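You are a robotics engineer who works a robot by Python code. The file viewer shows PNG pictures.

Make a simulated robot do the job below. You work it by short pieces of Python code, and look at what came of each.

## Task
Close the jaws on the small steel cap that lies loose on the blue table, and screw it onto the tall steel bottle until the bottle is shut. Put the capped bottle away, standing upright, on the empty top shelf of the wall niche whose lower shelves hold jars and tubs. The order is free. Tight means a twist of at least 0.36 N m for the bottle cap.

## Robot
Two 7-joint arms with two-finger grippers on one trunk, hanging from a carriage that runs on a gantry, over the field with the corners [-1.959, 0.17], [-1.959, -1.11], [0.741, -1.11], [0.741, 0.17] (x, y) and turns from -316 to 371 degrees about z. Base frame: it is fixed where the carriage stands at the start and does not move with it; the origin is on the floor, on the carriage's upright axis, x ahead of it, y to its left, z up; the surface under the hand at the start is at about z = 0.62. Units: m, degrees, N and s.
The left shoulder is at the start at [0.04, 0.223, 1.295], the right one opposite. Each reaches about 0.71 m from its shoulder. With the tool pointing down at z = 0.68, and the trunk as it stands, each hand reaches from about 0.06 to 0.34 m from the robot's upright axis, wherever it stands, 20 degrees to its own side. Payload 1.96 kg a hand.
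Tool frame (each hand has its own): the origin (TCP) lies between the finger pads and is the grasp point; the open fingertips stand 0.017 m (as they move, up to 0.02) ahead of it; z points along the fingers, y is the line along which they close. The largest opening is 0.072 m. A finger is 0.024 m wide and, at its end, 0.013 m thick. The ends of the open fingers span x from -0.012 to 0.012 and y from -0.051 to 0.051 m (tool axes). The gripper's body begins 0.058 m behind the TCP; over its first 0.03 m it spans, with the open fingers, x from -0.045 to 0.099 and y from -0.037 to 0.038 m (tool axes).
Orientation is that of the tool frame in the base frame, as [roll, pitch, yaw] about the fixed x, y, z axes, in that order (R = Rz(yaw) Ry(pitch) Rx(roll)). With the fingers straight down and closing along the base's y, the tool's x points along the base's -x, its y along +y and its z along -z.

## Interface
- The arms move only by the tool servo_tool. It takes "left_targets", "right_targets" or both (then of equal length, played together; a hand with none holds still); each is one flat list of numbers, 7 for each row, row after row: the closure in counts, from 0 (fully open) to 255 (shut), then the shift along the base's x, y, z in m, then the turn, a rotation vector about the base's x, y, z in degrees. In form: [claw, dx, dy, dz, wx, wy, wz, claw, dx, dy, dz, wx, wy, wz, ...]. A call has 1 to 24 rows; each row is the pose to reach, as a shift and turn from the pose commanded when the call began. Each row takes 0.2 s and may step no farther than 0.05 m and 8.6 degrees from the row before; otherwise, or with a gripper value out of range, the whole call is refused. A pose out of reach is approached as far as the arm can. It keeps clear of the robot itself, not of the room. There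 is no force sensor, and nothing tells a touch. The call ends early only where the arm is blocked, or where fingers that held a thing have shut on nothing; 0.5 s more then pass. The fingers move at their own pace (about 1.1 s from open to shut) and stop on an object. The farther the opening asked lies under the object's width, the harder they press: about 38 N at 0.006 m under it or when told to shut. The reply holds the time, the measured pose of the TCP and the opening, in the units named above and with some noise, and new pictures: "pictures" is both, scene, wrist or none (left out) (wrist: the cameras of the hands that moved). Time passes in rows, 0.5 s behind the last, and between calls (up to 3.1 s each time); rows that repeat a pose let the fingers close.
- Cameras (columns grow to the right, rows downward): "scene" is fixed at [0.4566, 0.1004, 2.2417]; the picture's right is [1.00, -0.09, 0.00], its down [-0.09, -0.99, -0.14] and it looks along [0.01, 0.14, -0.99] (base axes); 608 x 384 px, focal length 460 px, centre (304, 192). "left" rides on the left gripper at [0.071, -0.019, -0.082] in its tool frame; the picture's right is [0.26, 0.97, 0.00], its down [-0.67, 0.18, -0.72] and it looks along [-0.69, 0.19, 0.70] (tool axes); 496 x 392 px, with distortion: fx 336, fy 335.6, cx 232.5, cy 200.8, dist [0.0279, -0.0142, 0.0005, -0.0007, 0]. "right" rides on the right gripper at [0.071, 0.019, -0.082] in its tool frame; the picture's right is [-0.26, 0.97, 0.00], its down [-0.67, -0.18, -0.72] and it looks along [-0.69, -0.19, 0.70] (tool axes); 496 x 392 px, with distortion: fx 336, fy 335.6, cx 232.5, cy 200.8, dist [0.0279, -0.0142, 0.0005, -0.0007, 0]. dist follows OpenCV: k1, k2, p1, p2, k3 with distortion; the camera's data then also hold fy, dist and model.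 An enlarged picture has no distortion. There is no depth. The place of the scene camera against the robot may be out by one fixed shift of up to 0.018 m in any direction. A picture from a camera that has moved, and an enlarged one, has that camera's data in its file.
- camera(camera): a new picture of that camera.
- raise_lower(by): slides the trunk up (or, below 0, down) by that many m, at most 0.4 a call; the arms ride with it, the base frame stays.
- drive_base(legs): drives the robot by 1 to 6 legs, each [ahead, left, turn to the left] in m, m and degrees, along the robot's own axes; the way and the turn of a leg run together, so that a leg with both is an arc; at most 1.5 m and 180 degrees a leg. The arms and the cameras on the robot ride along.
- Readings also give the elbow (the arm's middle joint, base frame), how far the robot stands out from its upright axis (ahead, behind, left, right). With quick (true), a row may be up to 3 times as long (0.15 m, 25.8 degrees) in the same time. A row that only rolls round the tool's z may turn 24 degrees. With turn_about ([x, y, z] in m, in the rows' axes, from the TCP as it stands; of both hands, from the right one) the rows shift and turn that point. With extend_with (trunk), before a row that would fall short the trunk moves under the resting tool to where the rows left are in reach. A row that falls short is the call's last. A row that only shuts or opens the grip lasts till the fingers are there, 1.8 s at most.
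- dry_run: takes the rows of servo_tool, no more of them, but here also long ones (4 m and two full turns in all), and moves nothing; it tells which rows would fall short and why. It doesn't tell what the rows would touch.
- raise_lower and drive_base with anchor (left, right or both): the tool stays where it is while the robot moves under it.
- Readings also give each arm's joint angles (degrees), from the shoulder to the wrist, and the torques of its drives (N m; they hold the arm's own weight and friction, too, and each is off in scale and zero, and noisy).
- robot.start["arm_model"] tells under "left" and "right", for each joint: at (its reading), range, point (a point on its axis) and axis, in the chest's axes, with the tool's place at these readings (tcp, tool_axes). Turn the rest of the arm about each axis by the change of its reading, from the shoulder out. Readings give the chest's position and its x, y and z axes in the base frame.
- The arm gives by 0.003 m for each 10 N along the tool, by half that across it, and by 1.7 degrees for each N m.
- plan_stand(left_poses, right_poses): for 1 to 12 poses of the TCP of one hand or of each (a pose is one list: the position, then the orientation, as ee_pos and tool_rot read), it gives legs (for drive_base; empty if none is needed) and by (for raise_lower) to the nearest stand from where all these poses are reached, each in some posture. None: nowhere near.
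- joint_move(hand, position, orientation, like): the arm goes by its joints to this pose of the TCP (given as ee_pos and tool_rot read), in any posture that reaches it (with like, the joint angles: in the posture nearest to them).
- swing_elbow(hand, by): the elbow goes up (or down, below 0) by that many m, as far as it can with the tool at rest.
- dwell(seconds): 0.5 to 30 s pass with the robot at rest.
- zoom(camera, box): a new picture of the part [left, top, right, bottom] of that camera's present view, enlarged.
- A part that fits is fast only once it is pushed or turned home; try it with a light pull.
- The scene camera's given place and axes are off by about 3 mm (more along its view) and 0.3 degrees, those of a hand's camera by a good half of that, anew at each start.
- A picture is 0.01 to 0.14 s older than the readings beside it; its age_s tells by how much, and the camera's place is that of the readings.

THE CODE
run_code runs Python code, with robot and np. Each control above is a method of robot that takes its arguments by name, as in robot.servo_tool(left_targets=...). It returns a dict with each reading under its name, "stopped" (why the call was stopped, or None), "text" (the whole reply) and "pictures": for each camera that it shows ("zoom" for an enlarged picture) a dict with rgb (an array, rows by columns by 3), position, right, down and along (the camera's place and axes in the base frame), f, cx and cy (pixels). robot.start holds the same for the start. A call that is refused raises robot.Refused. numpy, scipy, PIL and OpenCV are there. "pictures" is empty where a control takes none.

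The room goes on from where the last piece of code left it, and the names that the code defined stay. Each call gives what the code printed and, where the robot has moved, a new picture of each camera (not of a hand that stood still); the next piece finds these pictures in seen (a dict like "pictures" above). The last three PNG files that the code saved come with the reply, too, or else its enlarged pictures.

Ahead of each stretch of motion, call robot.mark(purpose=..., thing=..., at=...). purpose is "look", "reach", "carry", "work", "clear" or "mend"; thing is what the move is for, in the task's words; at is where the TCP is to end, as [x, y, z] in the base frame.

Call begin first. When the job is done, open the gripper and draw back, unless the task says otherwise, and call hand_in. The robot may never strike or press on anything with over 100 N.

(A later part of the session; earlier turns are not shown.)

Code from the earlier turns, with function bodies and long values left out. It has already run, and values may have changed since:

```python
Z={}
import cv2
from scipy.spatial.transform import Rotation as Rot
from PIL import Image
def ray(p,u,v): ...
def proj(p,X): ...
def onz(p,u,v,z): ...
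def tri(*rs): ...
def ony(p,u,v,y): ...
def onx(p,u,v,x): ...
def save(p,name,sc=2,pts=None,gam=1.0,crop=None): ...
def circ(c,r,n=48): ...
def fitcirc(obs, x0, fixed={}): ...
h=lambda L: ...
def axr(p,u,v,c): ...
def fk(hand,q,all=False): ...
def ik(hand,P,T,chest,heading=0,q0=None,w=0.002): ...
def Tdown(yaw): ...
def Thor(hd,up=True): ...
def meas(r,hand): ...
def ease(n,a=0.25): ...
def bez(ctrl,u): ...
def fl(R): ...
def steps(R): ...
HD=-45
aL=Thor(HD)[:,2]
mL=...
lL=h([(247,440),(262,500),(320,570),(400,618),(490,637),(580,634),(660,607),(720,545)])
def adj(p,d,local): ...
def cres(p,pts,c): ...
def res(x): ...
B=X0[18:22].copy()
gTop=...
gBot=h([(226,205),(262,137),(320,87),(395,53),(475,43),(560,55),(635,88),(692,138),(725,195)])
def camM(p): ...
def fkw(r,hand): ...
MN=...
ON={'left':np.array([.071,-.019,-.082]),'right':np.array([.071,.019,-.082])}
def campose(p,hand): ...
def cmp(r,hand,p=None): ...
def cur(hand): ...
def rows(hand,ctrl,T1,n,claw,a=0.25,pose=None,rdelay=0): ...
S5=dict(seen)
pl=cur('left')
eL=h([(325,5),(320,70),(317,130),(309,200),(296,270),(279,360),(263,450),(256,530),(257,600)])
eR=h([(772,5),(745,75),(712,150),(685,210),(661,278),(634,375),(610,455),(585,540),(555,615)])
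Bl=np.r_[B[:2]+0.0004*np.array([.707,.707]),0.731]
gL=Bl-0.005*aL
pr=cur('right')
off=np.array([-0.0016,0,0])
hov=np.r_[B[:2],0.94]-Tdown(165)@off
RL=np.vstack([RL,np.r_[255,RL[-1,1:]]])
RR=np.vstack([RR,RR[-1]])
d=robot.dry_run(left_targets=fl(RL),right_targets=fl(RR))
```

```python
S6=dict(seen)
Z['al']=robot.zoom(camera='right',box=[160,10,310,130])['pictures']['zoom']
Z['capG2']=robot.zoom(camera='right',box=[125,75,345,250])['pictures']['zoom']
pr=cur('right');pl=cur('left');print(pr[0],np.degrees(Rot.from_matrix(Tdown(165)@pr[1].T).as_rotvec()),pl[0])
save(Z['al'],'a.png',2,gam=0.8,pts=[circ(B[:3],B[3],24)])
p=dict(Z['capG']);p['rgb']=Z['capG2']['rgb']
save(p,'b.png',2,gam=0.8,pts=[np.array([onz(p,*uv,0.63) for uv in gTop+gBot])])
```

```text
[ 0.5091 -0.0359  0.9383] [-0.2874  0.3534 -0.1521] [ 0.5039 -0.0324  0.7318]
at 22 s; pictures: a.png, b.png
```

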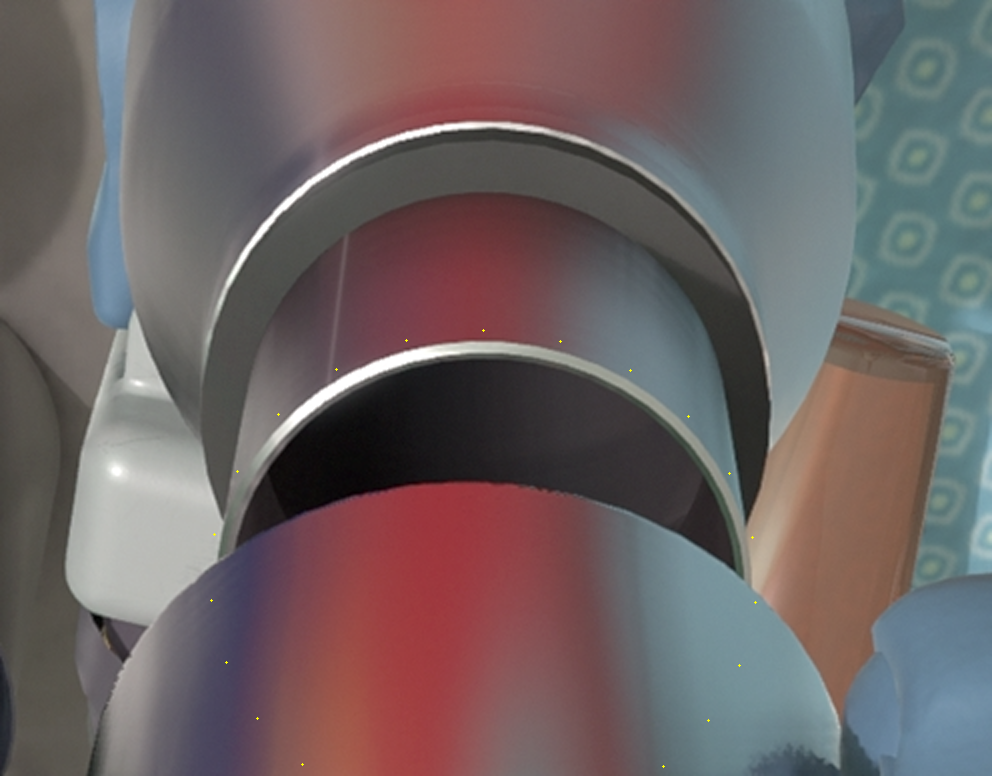

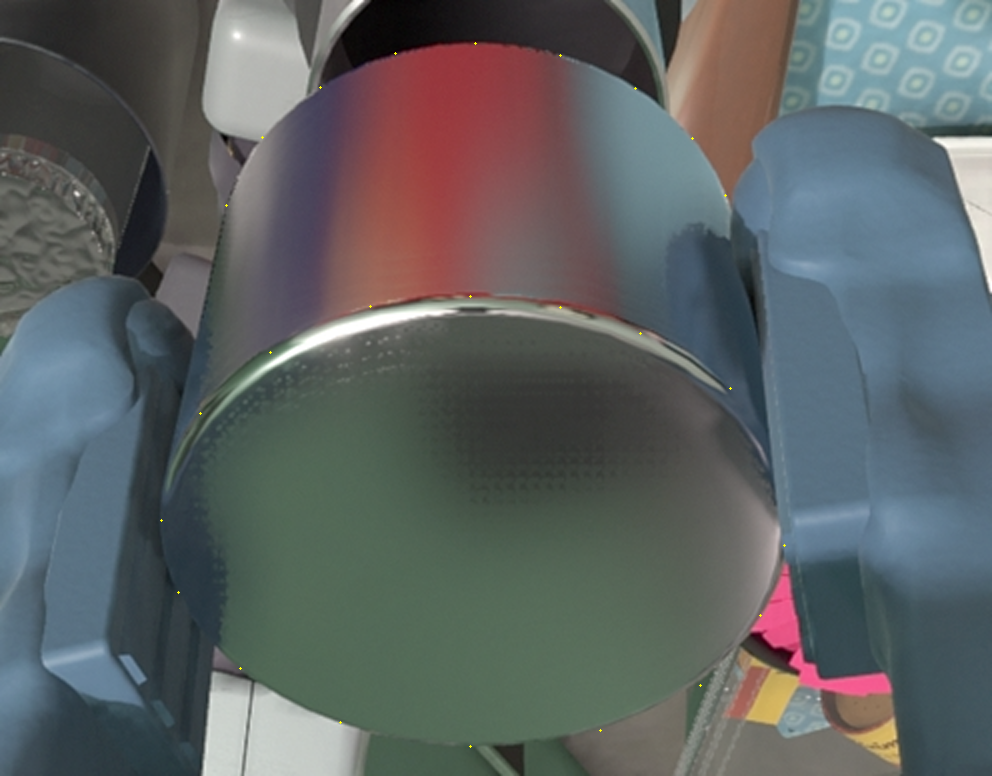

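```python
m6=h([(218,548),(232,492),(262,445),(320,390),(400,352),(480,341),(560,351),(640,388),(700,440),(735,500),(749,560)])
l6=h([(200,400),(207,330),(235,262),(295,190),(385,138),(480,121),(575,134),(665,182),(730,255),(764,340),(772,410)])
n6=h([(256,345),(290,285),(345,232),(410,201),(485,192),(560,204),(635,243),(690,300),(715,360)])
c6=h([(108,700),(150,625),(218,560),(320,505),(455,481),(590,500),(700,548),(780,615),(830,700)])
for r_ in [0.0181,0.0183,0.0185]:
    print('mouth',fitcirc([(Z['al'],m6)],B,{'r':r_}),'neck foot',fitcirc([(Z['al'],n6)],B,{'r':r_})[0])
for r_ in [0.022,0.0222,0.0225]:
    print('ledge',fitcirc([(Z['al'],l6)],B,{'r':r_}),'\ncap',fitcirc([(Z['al'],c6)],B,{'r':r_}),fitcirc([(Z['capG2'],gBot)],B,{'r':r_})[0],fitcirc([(Z['capG2'],gTop)],B,{'r':r_})[0])
v,e=fitcirc([(Z['neckL'],mL)],B,{'r':0.0183});print(v,fitcirc([(Z['neckL'],lL)],B,{'x':v[0],'y':v[1]}))
```

```text
mouth (array([ 0.5072, -0.0342,  0.8864,  0.0181]), np.float64(0.05077460648680622)) neck foot [ 0.5075 -0.0342  0.8627  0.0181]
mouth (array([ 0.5065, -0.0338,  0.8849,  0.0183]), np.float64(0.05133565186333918)) neck foot [ 0.5068 -0.0338  0.861   0.0183]
mouth (array([ 0.5058, -0.0333,  0.8834,  0.0185]), np.float64(0.05189669723767227)) neck foot [ 0.5061 -0.0334  0.8592  0.0185]
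ledge (array([ 0.5065, -0.0337,  0.8573,  0.022 ]), np.float64(0.042726842249909774)) 
cap (array([ 0.5084, -0.0342,  0.9146,  0.022 ]), np.float64(0.04396531685065037)) [ 0.5085 -0.0343  0.915   0.022 ] [ 0.591  -0.0846  1.0205  0.022 ]
ledge (array([ 0.5059, -0.0334,  0.8558,  0.0222]), np.float64(0.043115268089387586)) 
cap (array([ 0.5078, -0.0339,  0.9137,  0.0222]), np.float64(0.0443650015489888)) [ 0.508  -0.034   0.914   0.0222] [ 0.5912 -0.0847  1.0205  0.0222]
ledge (array([ 0.505 , -0.0328,  0.8536,  0.0225]), np.float64(0.0436979068468915)) 
cap (array([ 0.5069, -0.0334,  0.9122,  0.0225]), np.float64(0.04496452859679544)) [ 0.5071 -0.0334  0.9126  0.0225] [ 0.5914 -0.0849  1.0205  0.0225]
[ 0.5061 -0.0326  0.887   0.0183] (array([ 0.5061, -0.0326,  0.8599,  0.022 ]), np.float64(0.16280559880387044))
at 22 s; pictures: none, as the robot has not moved
```

```python
def show(r):
    for k in ['t','stopped','right_ee_pos','right_tool_rot','right_opening','right_joint angles','right_joint torques','left_ee_pos','left_opening','left_joint torques','chest position']:print(k,r[k])
robot.mark(purpose='carry',thing='small steel cap',at=[0.507,-0.035,0.887])
dx,dy=-0.0016,0.0007
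RR=np.array([[255,dx,dy,z,-0.15,0.18,0] for z in [-0.005,-0.014,-0.022,-0.027,-0.031,-0.034,-0.036]])
last=robot.servo_tool(right_targets=fl(RR));show(last)
pr=cur('right');print(pr[0],np.degrees(Rot.from_matrix(Tdown(165)@pr[1].T).as_rotvec()))
Z['al2']=robot.zoom(camera='right',box=[150,30,320,165])['pictures']['zoom'];save(Z['al2'],'a.png',2,gam=0.8)
```

```text
t 24.0
stopped None
right_ee_pos [0.5079, -0.0353, 0.9042]
right_tool_rot [-179.6, -0.2, -14.7]
right_opening 0.0449
right_joint angles [119.5, -19.1, 10.5, 53.0, -0.4, -64.4, -143.2]
right_joint torques [13.09, 2.35, -0.27, -5.33, 0.02, 0.16, -0.02]
left_ee_pos [0.5032, -0.0306, 0.7308]
left_opening 0.0668
left_joint torques [10.65, -2.28, 2.75, 1.8, -2.91, -0.24, -0.02]
chest position [0.0007, -0.0002, 1.0716]
[ 0.5068 -0.0349  0.9025] [-0.2396  0.2846 -0.2668]
at 24 s; pictures: scene, right, a.png
```

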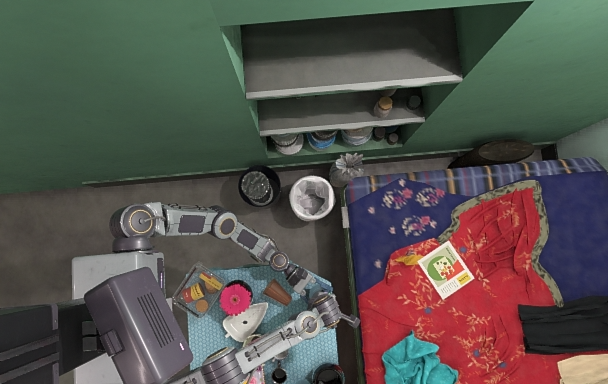

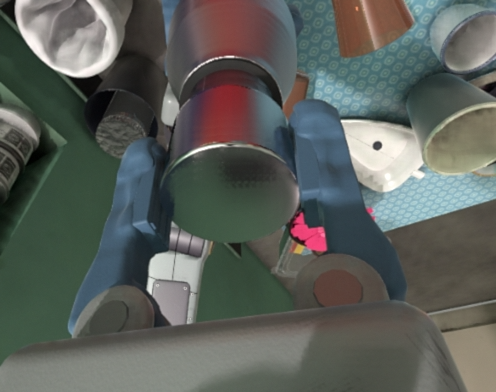

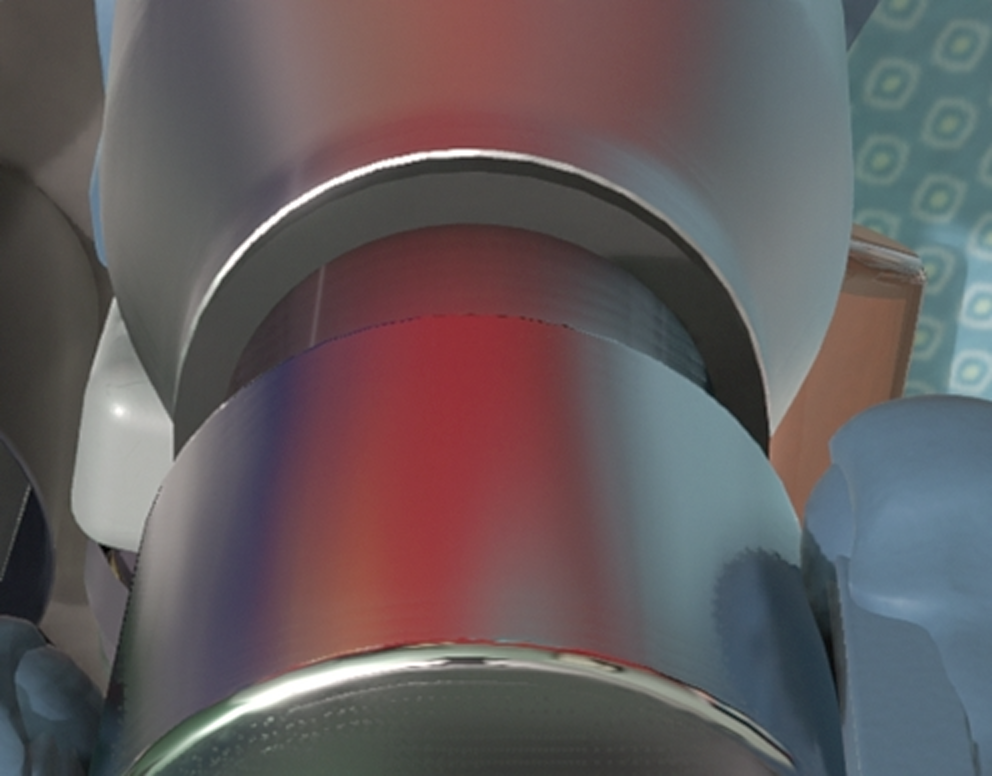

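```python
l7=h([(173,430),(182,360),(215,280),(280,208),(370,162),(470,149),(570,163),(665,212),(730,285),(763,365),(770,430)])
c7=h([(150,510),(175,460),(228,397),(320,342),(460,314),(600,335),(710,394),(770,460),(797,520)])
print(fitcirc([(Z['al2'],l7)],B,{'r':.022}),fitcirc([(Z['al2'],c7)],B,{'r':.022}))
RR=np.array([[255,0,0,z,0,0,0] for z in [-0.003,-0.007,-0.011,-0.014,-0.016]])
last=robot.servo_tool(right_targets=fl(RR));show(last)
pr=cur('right');print(pr[0],np.degrees(Rot.from_matrix(Tdown(165)@pr[1].T).as_rotvec()))
Z['al3']=robot.zoom(camera='right',box=[150,30,320,165])['pictures']['zoom'];save(Z['al3'],'a.png',2,gam=0.8)
```

```text
(array([ 0.506 , -0.0329,  0.8554,  0.022 ]), np.float64(0.07311613876574208)) (array([ 0.5061, -0.0334,  0.8793,  0.022 ]), np.float64(0.05586888376409246))
t 25.6
stopped None
right_ee_pos [0.508, -0.034, 0.8903]
right_tool_rot [-179.9, -0.2, -14.6]
right_opening 0.0449
right_joint angles [117.3, -19.7, 9.6, 51.9, -0.5, -63.5, -143.0]
right_joint torques [10.66, 2.0, -0.04, -3.14, 0.04, 0.19, -0.02]
left_ee_pos [0.5033, -0.0302, 0.7307]
left_opening 0.0668
left_joint torques [10.53, -2.32, 3.03, 1.69, -3.02, 0.0, -0.08]
chest position [0.001, -0.0001, 1.0717]
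[ 0.5079 -0.0352  0.889 ] [ 0.0055  0.0994 -0.1819]
at 26 s; pictures: scene, right, left, a.png
```

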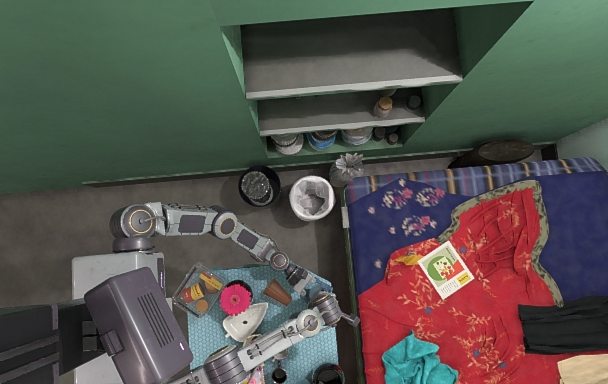

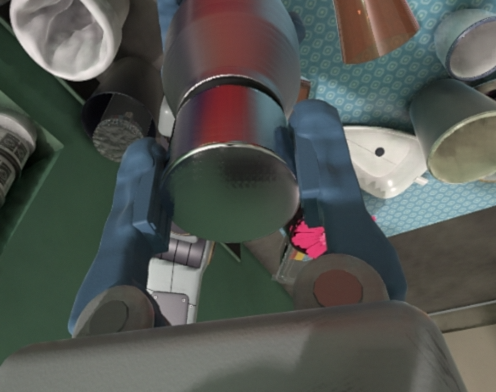

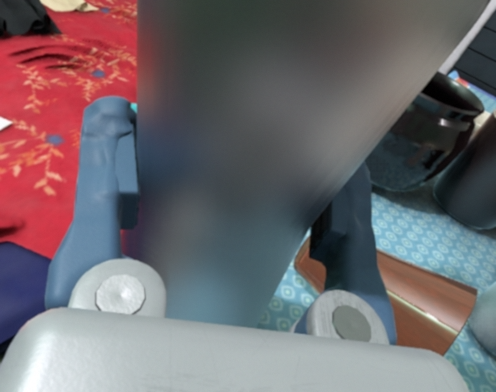

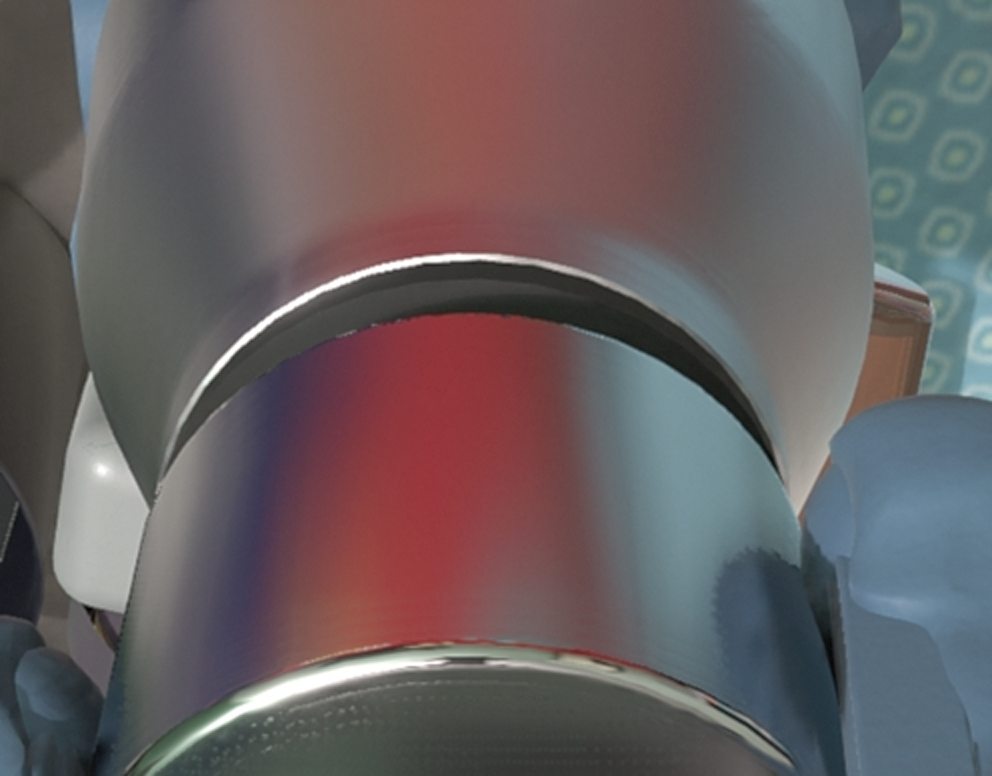

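```python
def toolcam(p,hand):
    q=dict(p);q['position']=ON[hand];q['right'],q['down'],q['along']=MN[hand].T;return q
tc=toolcam(Z['capG2'],'right')
for z in [-0.024,-0.023,-0.022,-0.021,-0.020]:
    a=np.array([onz(tc,*uv,z) for uv in h([(133,668),(163,712),(190,752),(790,547),(798,600),(807,650)])]);print(z,a[:,0],a[:,1])
print(fitcirc([(tc,gTop)],[0,0,-0.006,0],{'r':.022}),fitcirc([(tc,gBot)],[0,0,0.02,0],{'r':.022}))
ang=np.cumsum([8,16,20,20,20,20,20,20,20,16]);RR=np.array([[255,0,0,-0.003*a/360,0,0,-a] for a in ang])
print(robot.dry_run(right_targets=fl(RR))['text'])
```

```text
-0.024 [0.01   0.0056 0.0013 0.0101 0.0056 0.0011] [-0.0195 -0.0195 -0.0195  0.0199  0.0198  0.0199]
-0.023 [ 0.0089  0.0044  0.0001  0.009   0.0045 -0.0001] [-0.0202 -0.0202 -0.0202  0.0199  0.0199  0.0199]
-0.022 [ 0.0079  0.0033 -0.0011  0.008   0.0034 -0.0013] [-0.0209 -0.0209 -0.0209  0.02    0.0199  0.0199]
-0.021 [ 0.0068  0.0022 -0.0023  0.0069  0.0022 -0.0025] [-0.0215 -0.0215 -0.0215  0.02    0.0199  0.0199]
-0.02 [ 0.0058  0.0011 -0.0035  0.0059  0.0011 -0.0037] [-0.0222 -0.0222 -0.0222  0.02    0.0199  0.0199]
(array([-0.0013, -0.0013, -0.0085,  0.022 ]), np.float64(0.212101896135452)) (array([-0.0011, -0.0013,  0.0235,  0.022 ]), np.float64(0.029730768906824242))
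every row is in reach
at 26 s; pictures: scene
```

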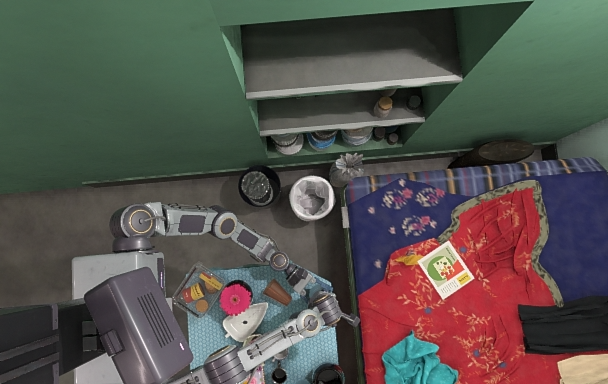

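```python
yaw=165.;ecc=np.array([-0.0014,0,0])
def screw(st,pitch=0.004,go=True):
    global yaw,last,pr
    ang=np.cumsum(st);R=[]
    for a in ang:
        d=Tdown(yaw)@ecc-Tdown(yaw-a)@ecc
        R.append([255,d[0],d[1],-pitch*a/360,0,0,-a])
    last=robot.servo_tool(right_targets=fl(R));yaw-=ang[-1];show(last)
    pr=cur('right');print(yaw,pr[0],'lag',np.degrees(Rot.from_matrix(Tdown(yaw)@pr[1].T).as_rotvec()))
    p=robot.zoom(camera='right',box=[150,30,320,165])['pictures']['zoom'];save(p,'a.png',2,gam=0.8);return p
robot.mark(purpose='work',thing='screw the small steel cap onto the tall steel bottle',at=[0.507,-0.034,0.884])
Z['s1']=screw([8,16,20,20,20,20,20,20,20,16])
```

```text
t 28.1
stopped None
right_ee_pos [0.5041, -0.0326, 0.8889]
right_tool_rot [-179.9, 0.0, 165.6]
right_opening 0.0449
right_joint angles [108.4, -20.5, 28.9, 35.7, 52.8, -63.0, -6.6]
right_joint torques [10.42, 1.3, 0.53, -3.47, -0.15, 0.25, 0.07]
left_ee_pos [0.5034, -0.0303, 0.7308]
left_opening 0.0668
left_joint torques [11.02, -2.58, 2.8, 1.9, -3.35, -0.38, -0.03]
chest position [0.0009, -0.0001, 1.0711]
-15.0 [ 0.5048 -0.0344  0.8869] lag [ 0.045  -0.127  -0.4729]
at 28 s; pictures: scene, right, left, a.png
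```

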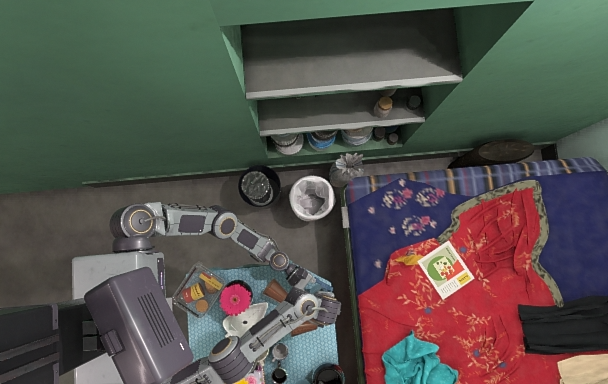

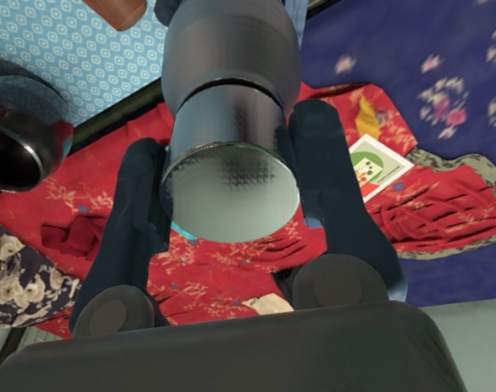

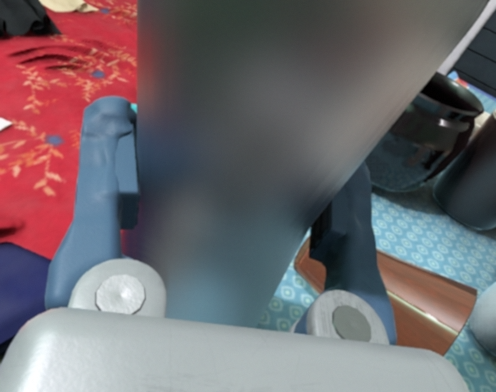

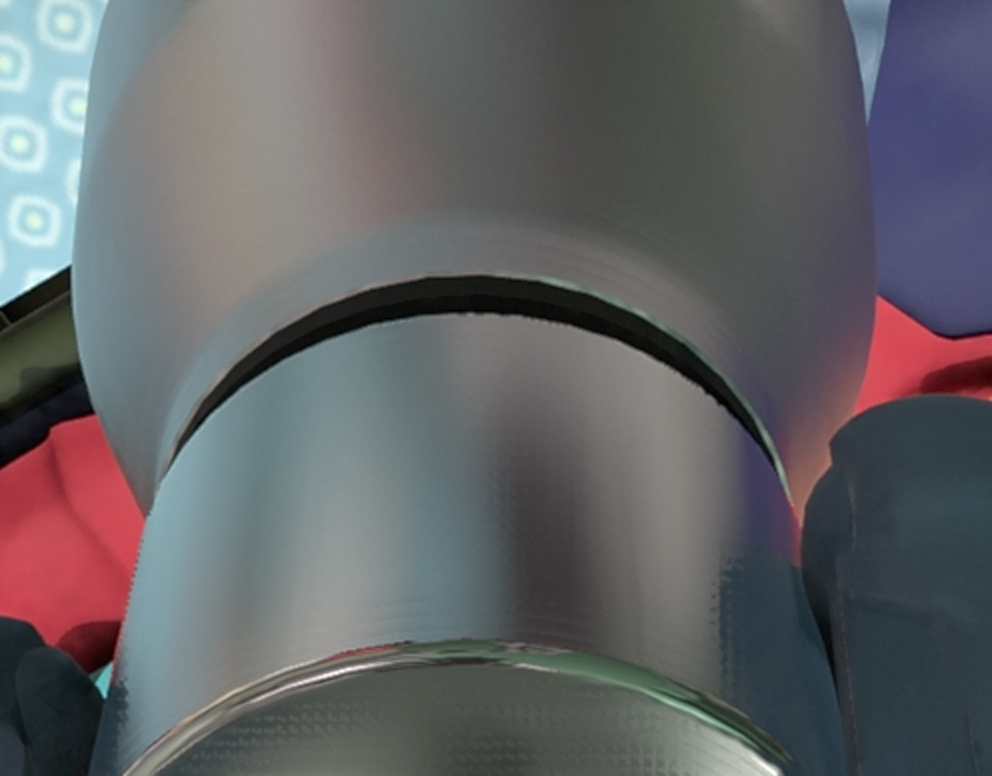

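```python
print(last['right_elbow'])
Z['s2']=screw([10,20,20,20,12])
if last['right_joint torques'][6]<0.18 and last['stopped'] is None:
    Z['s3']=screw([15,15])
print(last['text'])
```

```text
[0.2728, -0.1173, 1.121]
t 29.5
stopped None
right_ee_pos [0.5068, -0.0318, 0.8878]
right_tool_rot [179.9, 0.0, 83.5]
right_opening 0.0449
right_joint angles [108.1, -20.8, 28.1, 35.1, 51.8, -63.5, 76.1]
right_joint torques [9.72, 2.05, 0.64, -2.4, 0.19, 0.15, 0.02]
left_ee_pos [0.5033, -0.0304, 0.7308]
left_opening 0.0668
left_joint torques [11.19, -2.08, 3.03, 0.42, -3.47, 0.06, 0.0]
chest position [0.0006, 0.0008, 1.0714]
-97.0 [ 0.5068 -0.0334  0.8863] lag [-0.0821  0.1643 -0.4603]
t 30.4
stopped None
right_ee_pos [0.5083, -0.0321, 0.8879]
right_tool_rot [-179.9, 0.0, 53.5]
right_opening 0.0449
right_joint angles [107.3, -21.4, 27.2, 33.4, 52.0, -64.6, 105.6]
right_joint torques [10.28, 1.12, 0.43, -3.4, 0.16, -0.17, 0.01]
left_ee_pos [0.5033, -0.0303, 0.7307]
left_opening 0.0668
left_joint torques [11.11, -2.53, 3.2, 0.49, -3.5, -0.12, -0.01]
chest position [0.0005, 0.0006, 1.0712]
-127.0 [ 0.5068 -0.0332  0.8862] lag [-0.1139  0.0089 -0.3803]
t: 30.4
left_ee_pos: [0.5033, -0.0303, 0.7307]
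left_tool_rot: [27.1, -89.8, 107.6]
left_opening: 0.0668
left_joint angles: [47.6, 5.9, 66.5, 41.7, -48.0, -4.7, 79.8]
left_joint torques: [11.11, -2.53, 3.2, 0.49, -3.5, -0.12, -0.01]
left_elbow: [0.2244, 0.2243, 0.8875]
right_ee_pos: [0.5083, -0.0321, 0.8879]
right_tool_rot: [-179.9, 0.0, 53.5]
right_opening: 0.0449
right_joint angles: [107.3, -21.4, 27.2, 33.4, 52.0, -64.6, 105.6]
right_joint torques: [10.28, 1.12, 0.43, -3.4, 0.16, -0.17, 0.01]
right_elbow: [0.274, -0.119, 1.1199]
right joints allow a turn about the tool's z of: [70.0, -360.0]
trunk travel left (down, up): [-0.395, 0.445]
robot x, y, heading: [-0.0009, 0.0001, -0.0]
stands out: [0.593, 0.094, 0.297, 0.289]
chest position: [0.0005, 0.0006, 1.0712]
chest axes: [[1.0, 0.0, 0.0002], [0.0, 1.0, 0.0], [-0.0002, 0.0, 1.0]]
at 30 s; pictures: scene, right, left, a.png
```

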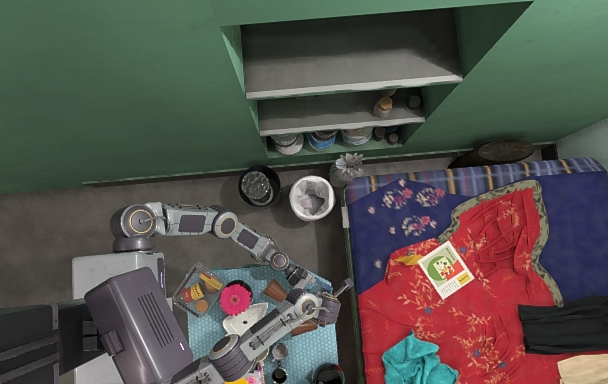

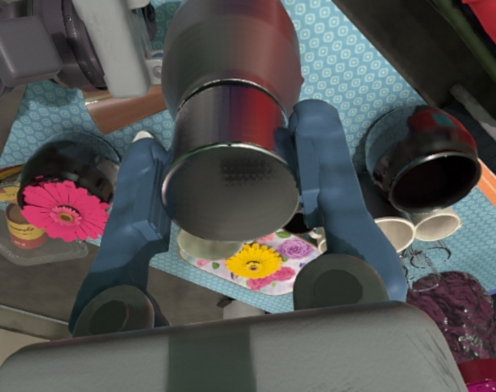

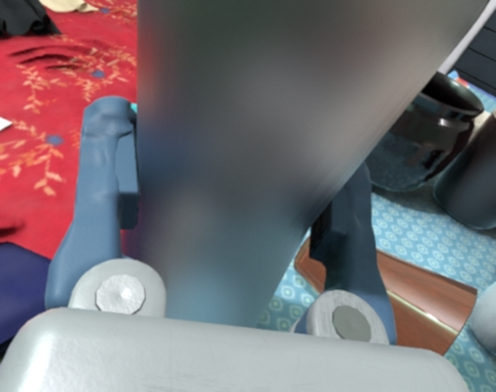

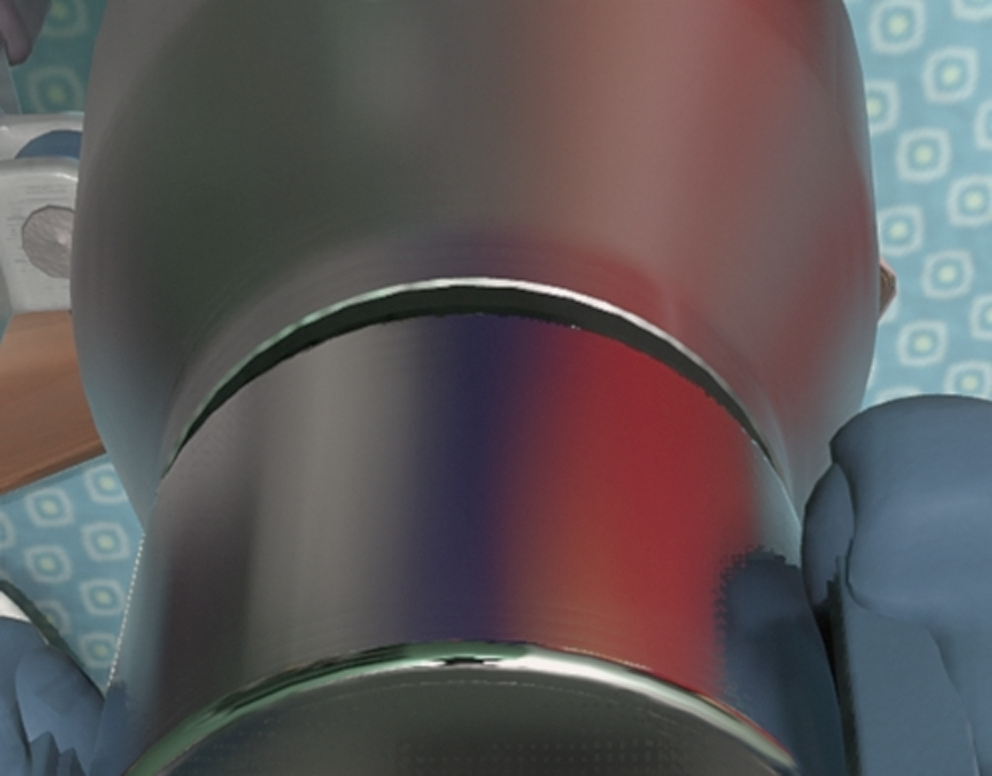

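```python
Z['s4']=screw([15,15],0.002)
if last['right_joint torques'][6]<0.18 and last['stopped'] is None:
    Z['s5']=screw([15,15],0.002)
print(last['text'])
```

```text
t 31.3
stopped None
right_ee_pos [0.5071, -0.0333, 0.8858]
right_tool_rot [179.9, -0.2, 23.5]
right_opening 0.0449
right_joint angles [107.2, -21.2, 27.9, 33.4, 53.1, -63.8, 134.7]
right_joint torques [10.92, 1.23, 1.22, -3.46, 0.1, -0.31, 0.05]
left_ee_pos [0.503, -0.0302, 0.7308]
left_opening 0.0668
left_joint torques [11.49, -2.1, 3.15, 1.75, -3.27, -0.04, 0.01]
chest position [0.0004, 0.0006, 1.0716]
-157.0 [ 0.5077 -0.0334  0.8851] lag [ 0.0843  0.3663 -0.4558]
t 32.2
stopped None
right_ee_pos [0.5079, -0.0356, 0.8866]
right_tool_rot [180.0, -0.2, -6.5]
right_opening 0.0449
right_joint angles [103.1, -23.9, 24.8, 24.6, 58.8, -67.5, 158.3]
right_joint torques [10.26, 0.37, 0.53, -3.2, -0.14, -0.26, 0.05]
left_ee_pos [0.5032, -0.0302, 0.7308]
left_opening 0.0668
left_joint torques [11.5, -2.47, 2.5, 1.83, -3.26, -0.19, -0.01]
chest position [0.0004, 0.0006, 1.0717]
-187.0 [ 0.5068 -0.0346  0.8852] lag [ 0.1418  0.2293 -0.5188]
t: 32.2
left_ee_pos: [0.5032, -0.0302, 0.7308]
left_tool_rot: [23.8, -89.7, 111.1]
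left_opening: 0.0668
left_joint angles: [47.4, 5.7, 66.6, 41.3, -48.1, -4.9, 79.9]
left_joint torques: [11.5, -2.47, 2.5, 1.83, -3.26, -0.19, -0.01]
left_elbow: [0.2249, 0.2252, 0.8892]
right_ee_pos: [0.5079, -0.0356, 0.8866]
right_tool_rot: [180.0, -0.2, -6.5]
right_opening: 0.0449
right_joint angles: [103.1, -23.9, 24.8, 24.6, 58.8, -67.5, 158.3]
right_joint torques: [10.26, 0.37, 0.53, -3.2, -0.14, -0.26, 0.05]
right_elbow: [0.2731, -0.1042, 1.0993]
right joints allow a turn about the tool's z of: [10.0, -360.0]
trunk travel left (down, up): [-0.395, 0.445]
robot x, y, heading: [-0.0009, 0.0001, -0.0]
stands out: [0.606, 0.094, 0.297, 0.29]
chest position: [0.0004, 0.0006, 1.0717]
chest axes: [[1.0, 0.0, 0.0002], [0.0, 1.0, 0.0], [-0.0002, 0.0, 1.0]]
at 32 s; pictures: scene, right, left, a.png
```

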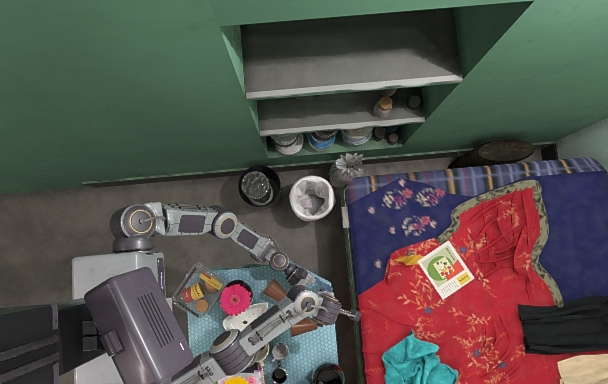

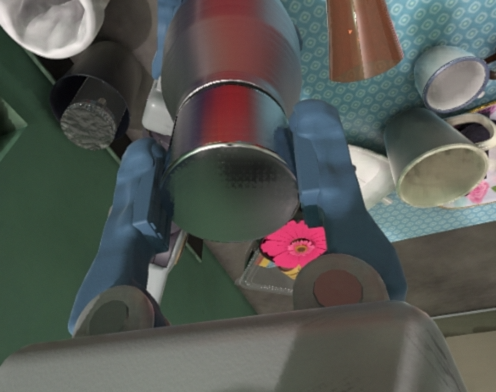

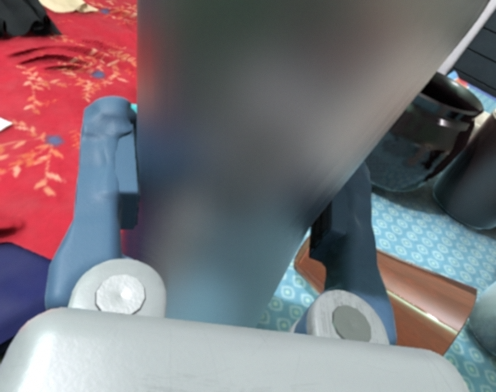

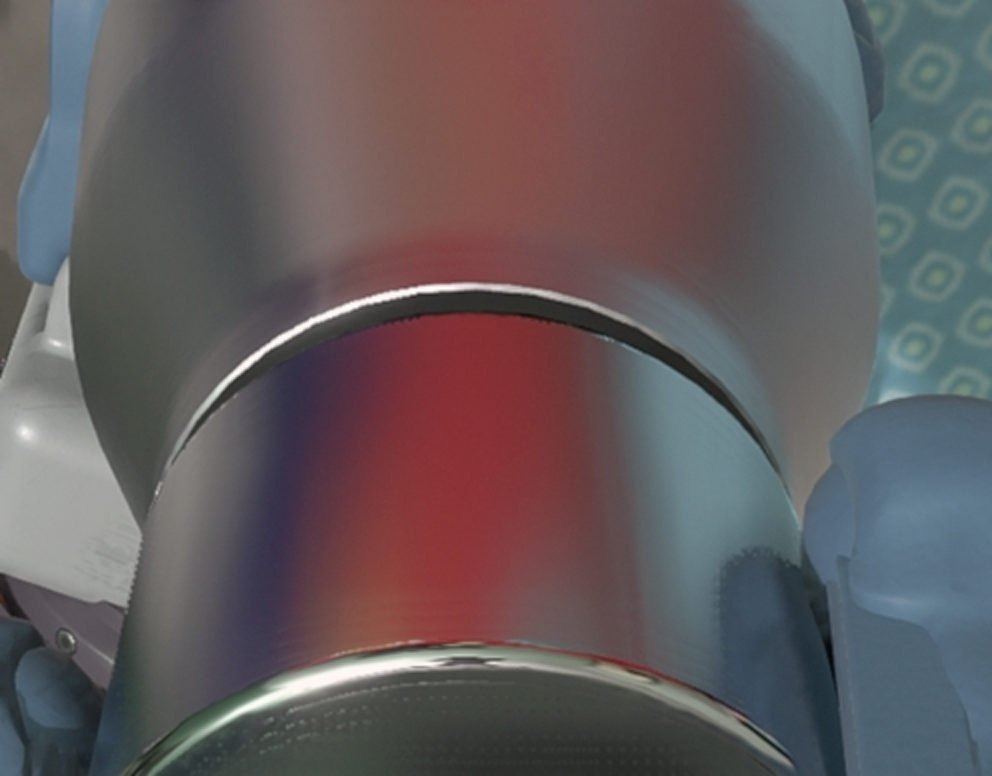

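```python
d=Tdown(yaw)@ecc
ang=np.cumsum([12]+[23]*11+[12])
R=[[30,0,0,0.001,0,0,0]]+[[30,d[0],d[1],0.001,0,0,a] for a in ang]+[[255,d[0],d[1],0.001,0,0,ang[-1]]]
t=robot.dry_run(right_targets=fl(R))['text'];print(t)
if t.startswith('every row'):
    robot.mark(purpose='work',thing='small steel cap: wind the wrist back and grip anew to screw on',at=[0.506,-0.035,0.884])
    last=robot.servo_tool(right_targets=fl(R));yaw+=ang[-1];ecc=np.zeros(3);print(last['text'])
    print(cur('right')[0]);Z['s6']=robot.zoom(camera='right',box=[150,30,320,165])['pictures']['zoom'];save(Z['s6'],'a.png',2,gam=0.8)
```

```text
every row is in reach
t: 36.6
left_ee_pos: [0.5029, -0.0305, 0.7309]
left_tool_rot: [-11.0, -89.8, 145.9]
left_opening: 0.0668
left_joint angles: [47.6, 5.9, 66.4, 41.8, -48.1, -4.5, 79.6]
left_joint torques: [10.48, -1.99, 2.52, 0.53, -2.71, 0.12, 0.08]
left_elbow: [0.2253, 0.2225, 0.8872]
right_ee_pos: [0.506, -0.0334, 0.8858]
right_tool_rot: [-179.9, 0.1, -89.8]
right_opening: 0.0449
right_joint angles: [110.7, -22.2, -12.7, 40.4, -46.3, -62.1, -31.0]
right_joint torques: [13.4, 2.39, -0.57, -4.74, -0.12, -0.15, -0.06]
right_elbow: [0.2761, -0.1289, 1.13]
right joints allow a turn about the tool's z of: [290.0, -160.0]
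trunk travel left (down, up): [-0.395, 0.445]
robot x, y, heading: [-0.0009, 0.0001, -0.0]
stands out: [0.553, 0.094, 0.297, 0.289]
chest position: [0.0002, 0.0006, 1.0712]
chest axes: [[1.0, 0.0, 0.0], [0.0, 1.0, 0.0], [0.0, 0.0, 1.0]]
[ 0.5049 -0.0336  0.8839]
at 37 s; pictures: scene, right, left, a.png
```

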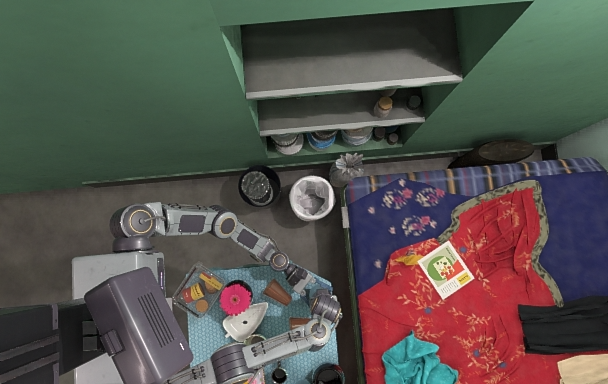

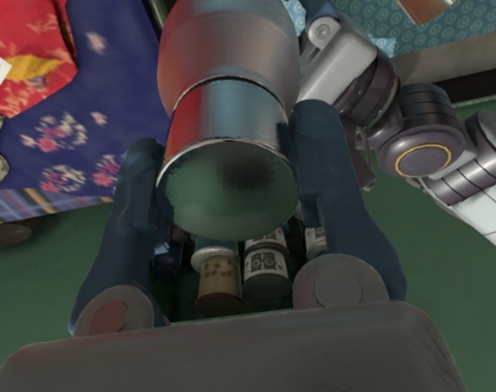

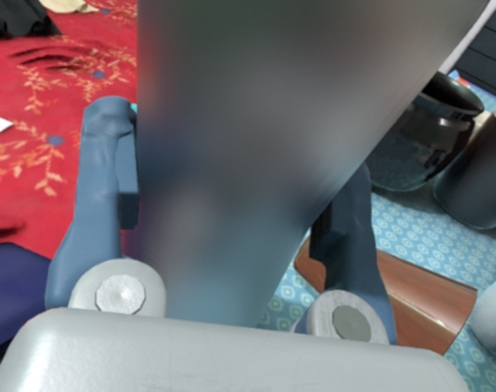

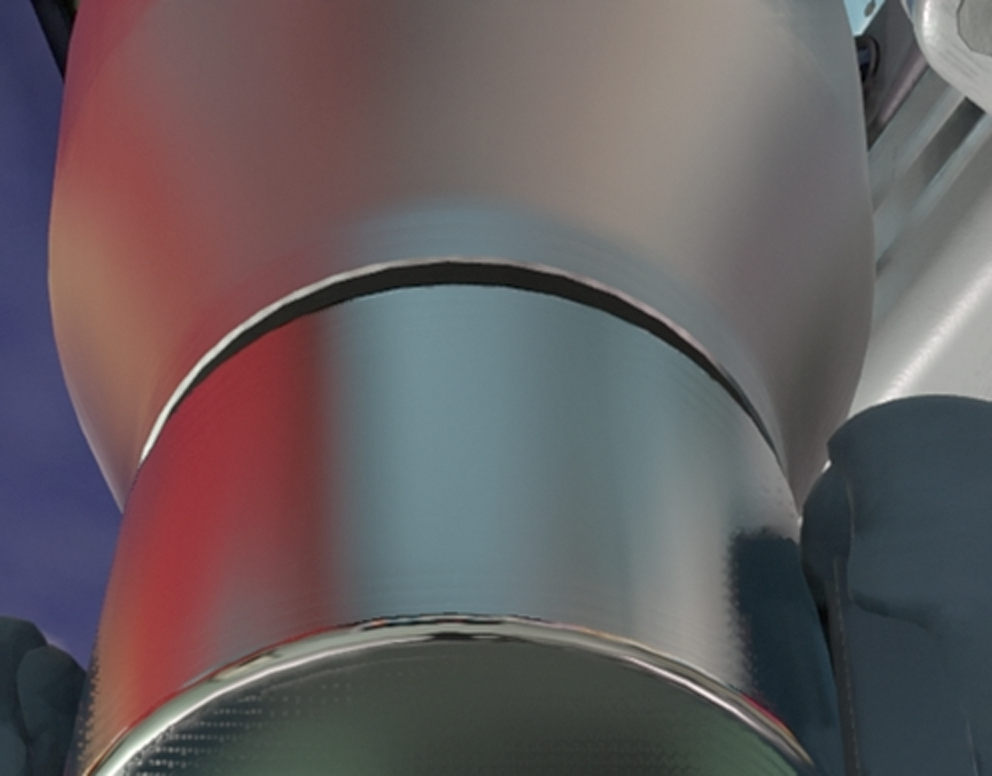

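```python
v,e=fitcirc([(toolcam(Z['s6'],'right'),h([(142,462),(190,392),(260,338),(350,299),(460,284),(570,300),(660,338),(735,400),(775,460)]))],[0,0,0.02,0],{'r':.022});print(v,e)
ecc=np.array([np.clip(v[0],0,0.0013),0,0])
def show(r):
    print('t',r['t'],r['stopped'],'R',r['right_ee_pos'],r['right_opening'],'J7',r['right_joint angles'][6],r['right_joint torques'],'\n   L',r['left_ee_pos'],r['left_opening'],r['left_joint torques'])
for i in range(9):
    p=screw([15,15],0.004)
    if last['right_joint torques'][6]>0.15 or last['stopped']:break
```

```text
[ 0.0011 -0.0014  0.0225  0.022 ] 0.03432905257598924
t 37.5 None R [0.5064, -0.0334, 0.8855] 0.0449 J7 -10.8 [13.96, 2.83, -0.28, -4.87, 0.01, -0.06, -0.01] 
   L [0.503, -0.0304, 0.7309] 0.0668 [10.92, -1.87, 2.65, 1.23, -2.7, 0.01, 0.04]
60.0 [ 0.5058 -0.0344  0.883 ] lag [-0.2788 -0.0156  0.0492]
t 38.4 None R [0.5065, -0.0343, 0.8848] 0.0449 J7 9.0 [13.54, 3.06, -0.33, -5.21, 0.05, -0.03, 0.06] 
   L [0.5031, -0.0304, 0.7308] 0.0668 [10.51, -2.18, 2.6, 1.54, -3.05, -0.19, 0.0]
30.0 [ 0.5051 -0.035   0.8829] lag [-0.2488  0.0177 -0.1985]
t 39.5 None R [0.5064, -0.0347, 0.8845] 0.0449 J7 29.0 [13.35, 2.11, 0.98, -4.69, -0.29, -0.15, 0.26] 
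   L [0.5007, -0.0307, 0.7321] 0.0638 [11.59, -2.38, 3.27, 0.37, -2.56, 0.34, 0.24]
0.0 [ 0.5068 -0.0358  0.8836] lag [ 0.3243  0.3831 -0.2831]
at 40 s; pictures: scene, right, left, a.png
```

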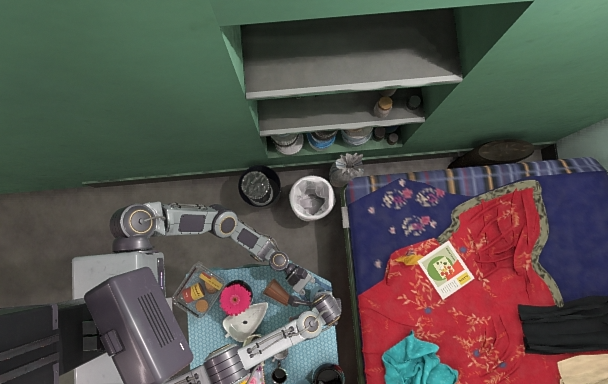

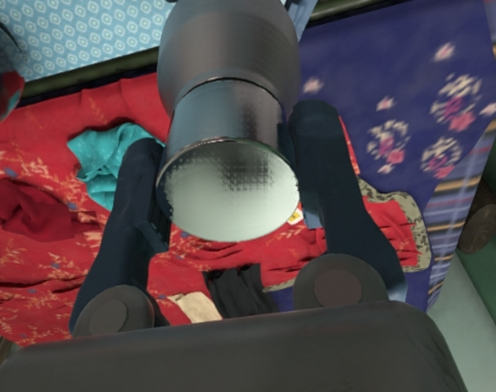

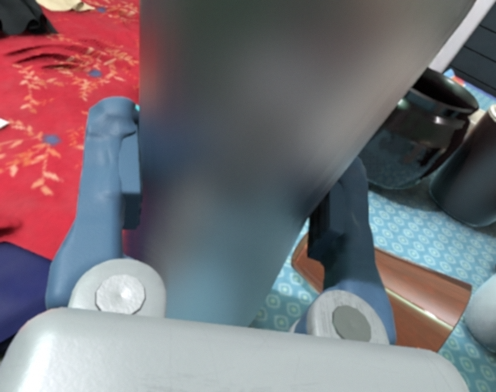

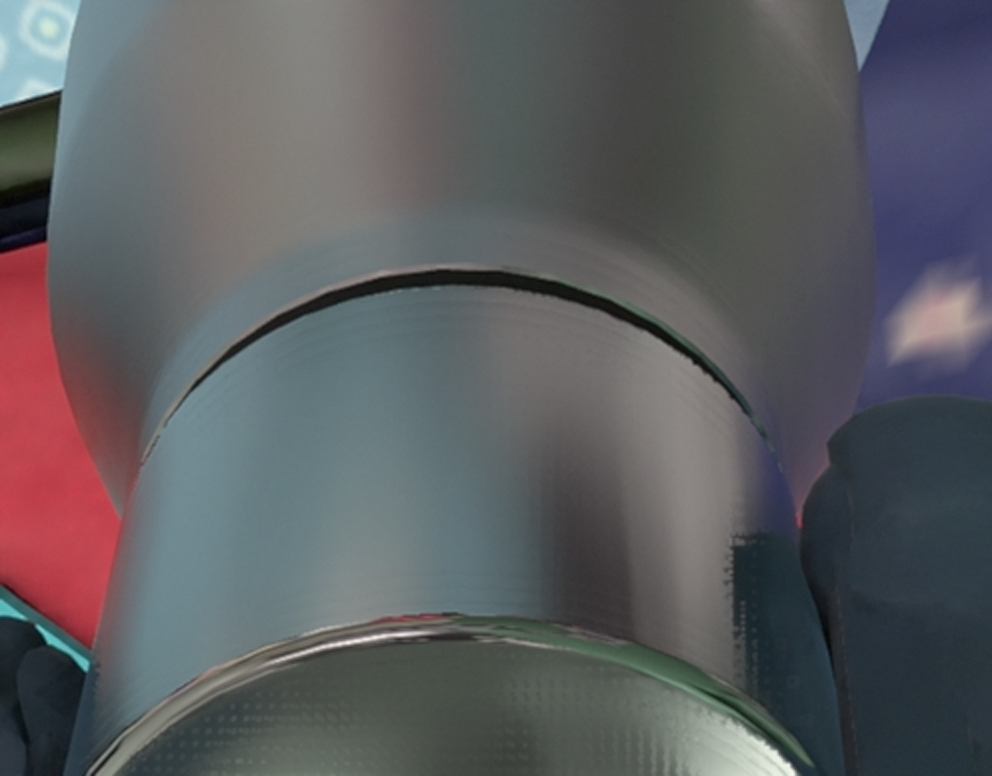

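```python
print(last['text'])
S7=dict(seen);pl=cur('left');pr=cur('right')
print(pl[0],np.degrees(Rot.from_matrix(pl[1]@Thor(HD).T).as_rotvec()),pr[0])
a=cv2.resize(S6['left']['rgb'],None,fx=1.5,fy=1.5);b=cv2.resize(S7['left']['rgb'],None,fx=1.5,fy=1.5)
Image.fromarray(np.hstack([a,b])).save('a.png')
Z['hs']=robot.zoom(camera='scene',box=[275,262,355,316])['pictures']['zoom'];save(Z['hs'],'b.png',2)
Z['r7']=robot.zoom(camera='right',box=[125,0,345,170])['pictures']['zoom'];save(Z['r7'],'c.png',2,gam=0.8)
```

```text
t: 39.5
left_ee_pos: [0.5007, -0.0307, 0.7321]
left_tool_rot: [39.0, -89.7, 95.4]
left_opening: 0.0638
left_joint angles: [47.9, 6.4, 66.2, 42.5, -48.1, -4.7, 79.8]
left_joint torques: [11.59, -2.38, 3.27, 0.37, -2.56, 0.34, 0.24]
left_elbow: [0.2259, 0.2236, 0.8863]
right_ee_pos: [0.5064, -0.0347, 0.8845]
right_tool_rot: [-179.8, 0.3, -179.8]
right_opening: 0.0449
right_joint angles: [117.0, -20.8, 5.0, 52.2, -9.5, -62.5, 29.0]
right_joint torques: [13.35, 2.11, 0.98, -4.69, -0.29, -0.15, 0.26]
right_elbow: [0.268, -0.1246, 1.1613]
right joints allow a turn about the tool's z of: [200.0, -250.0]
trunk travel left (down, up): [-0.395, 0.445]
robot x, y, heading: [-0.0009, 0.0001, -0.0]
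stands out: [0.553, 0.094, 0.3, 0.288]
chest position: [0.0001, 0.0006, 1.0712]
chest axes: [[1.0, 0.0, 0.0], [0.0, 1.0, 0.0], [0.0, 0.0, 1.0]]
[ 0.5016 -0.0314  0.7316] [-0.2302 -0.0727 -0.6501] [ 0.5068 -0.0358  0.8836]
at 40 s; pictures: a.png, b.png, c.png
```

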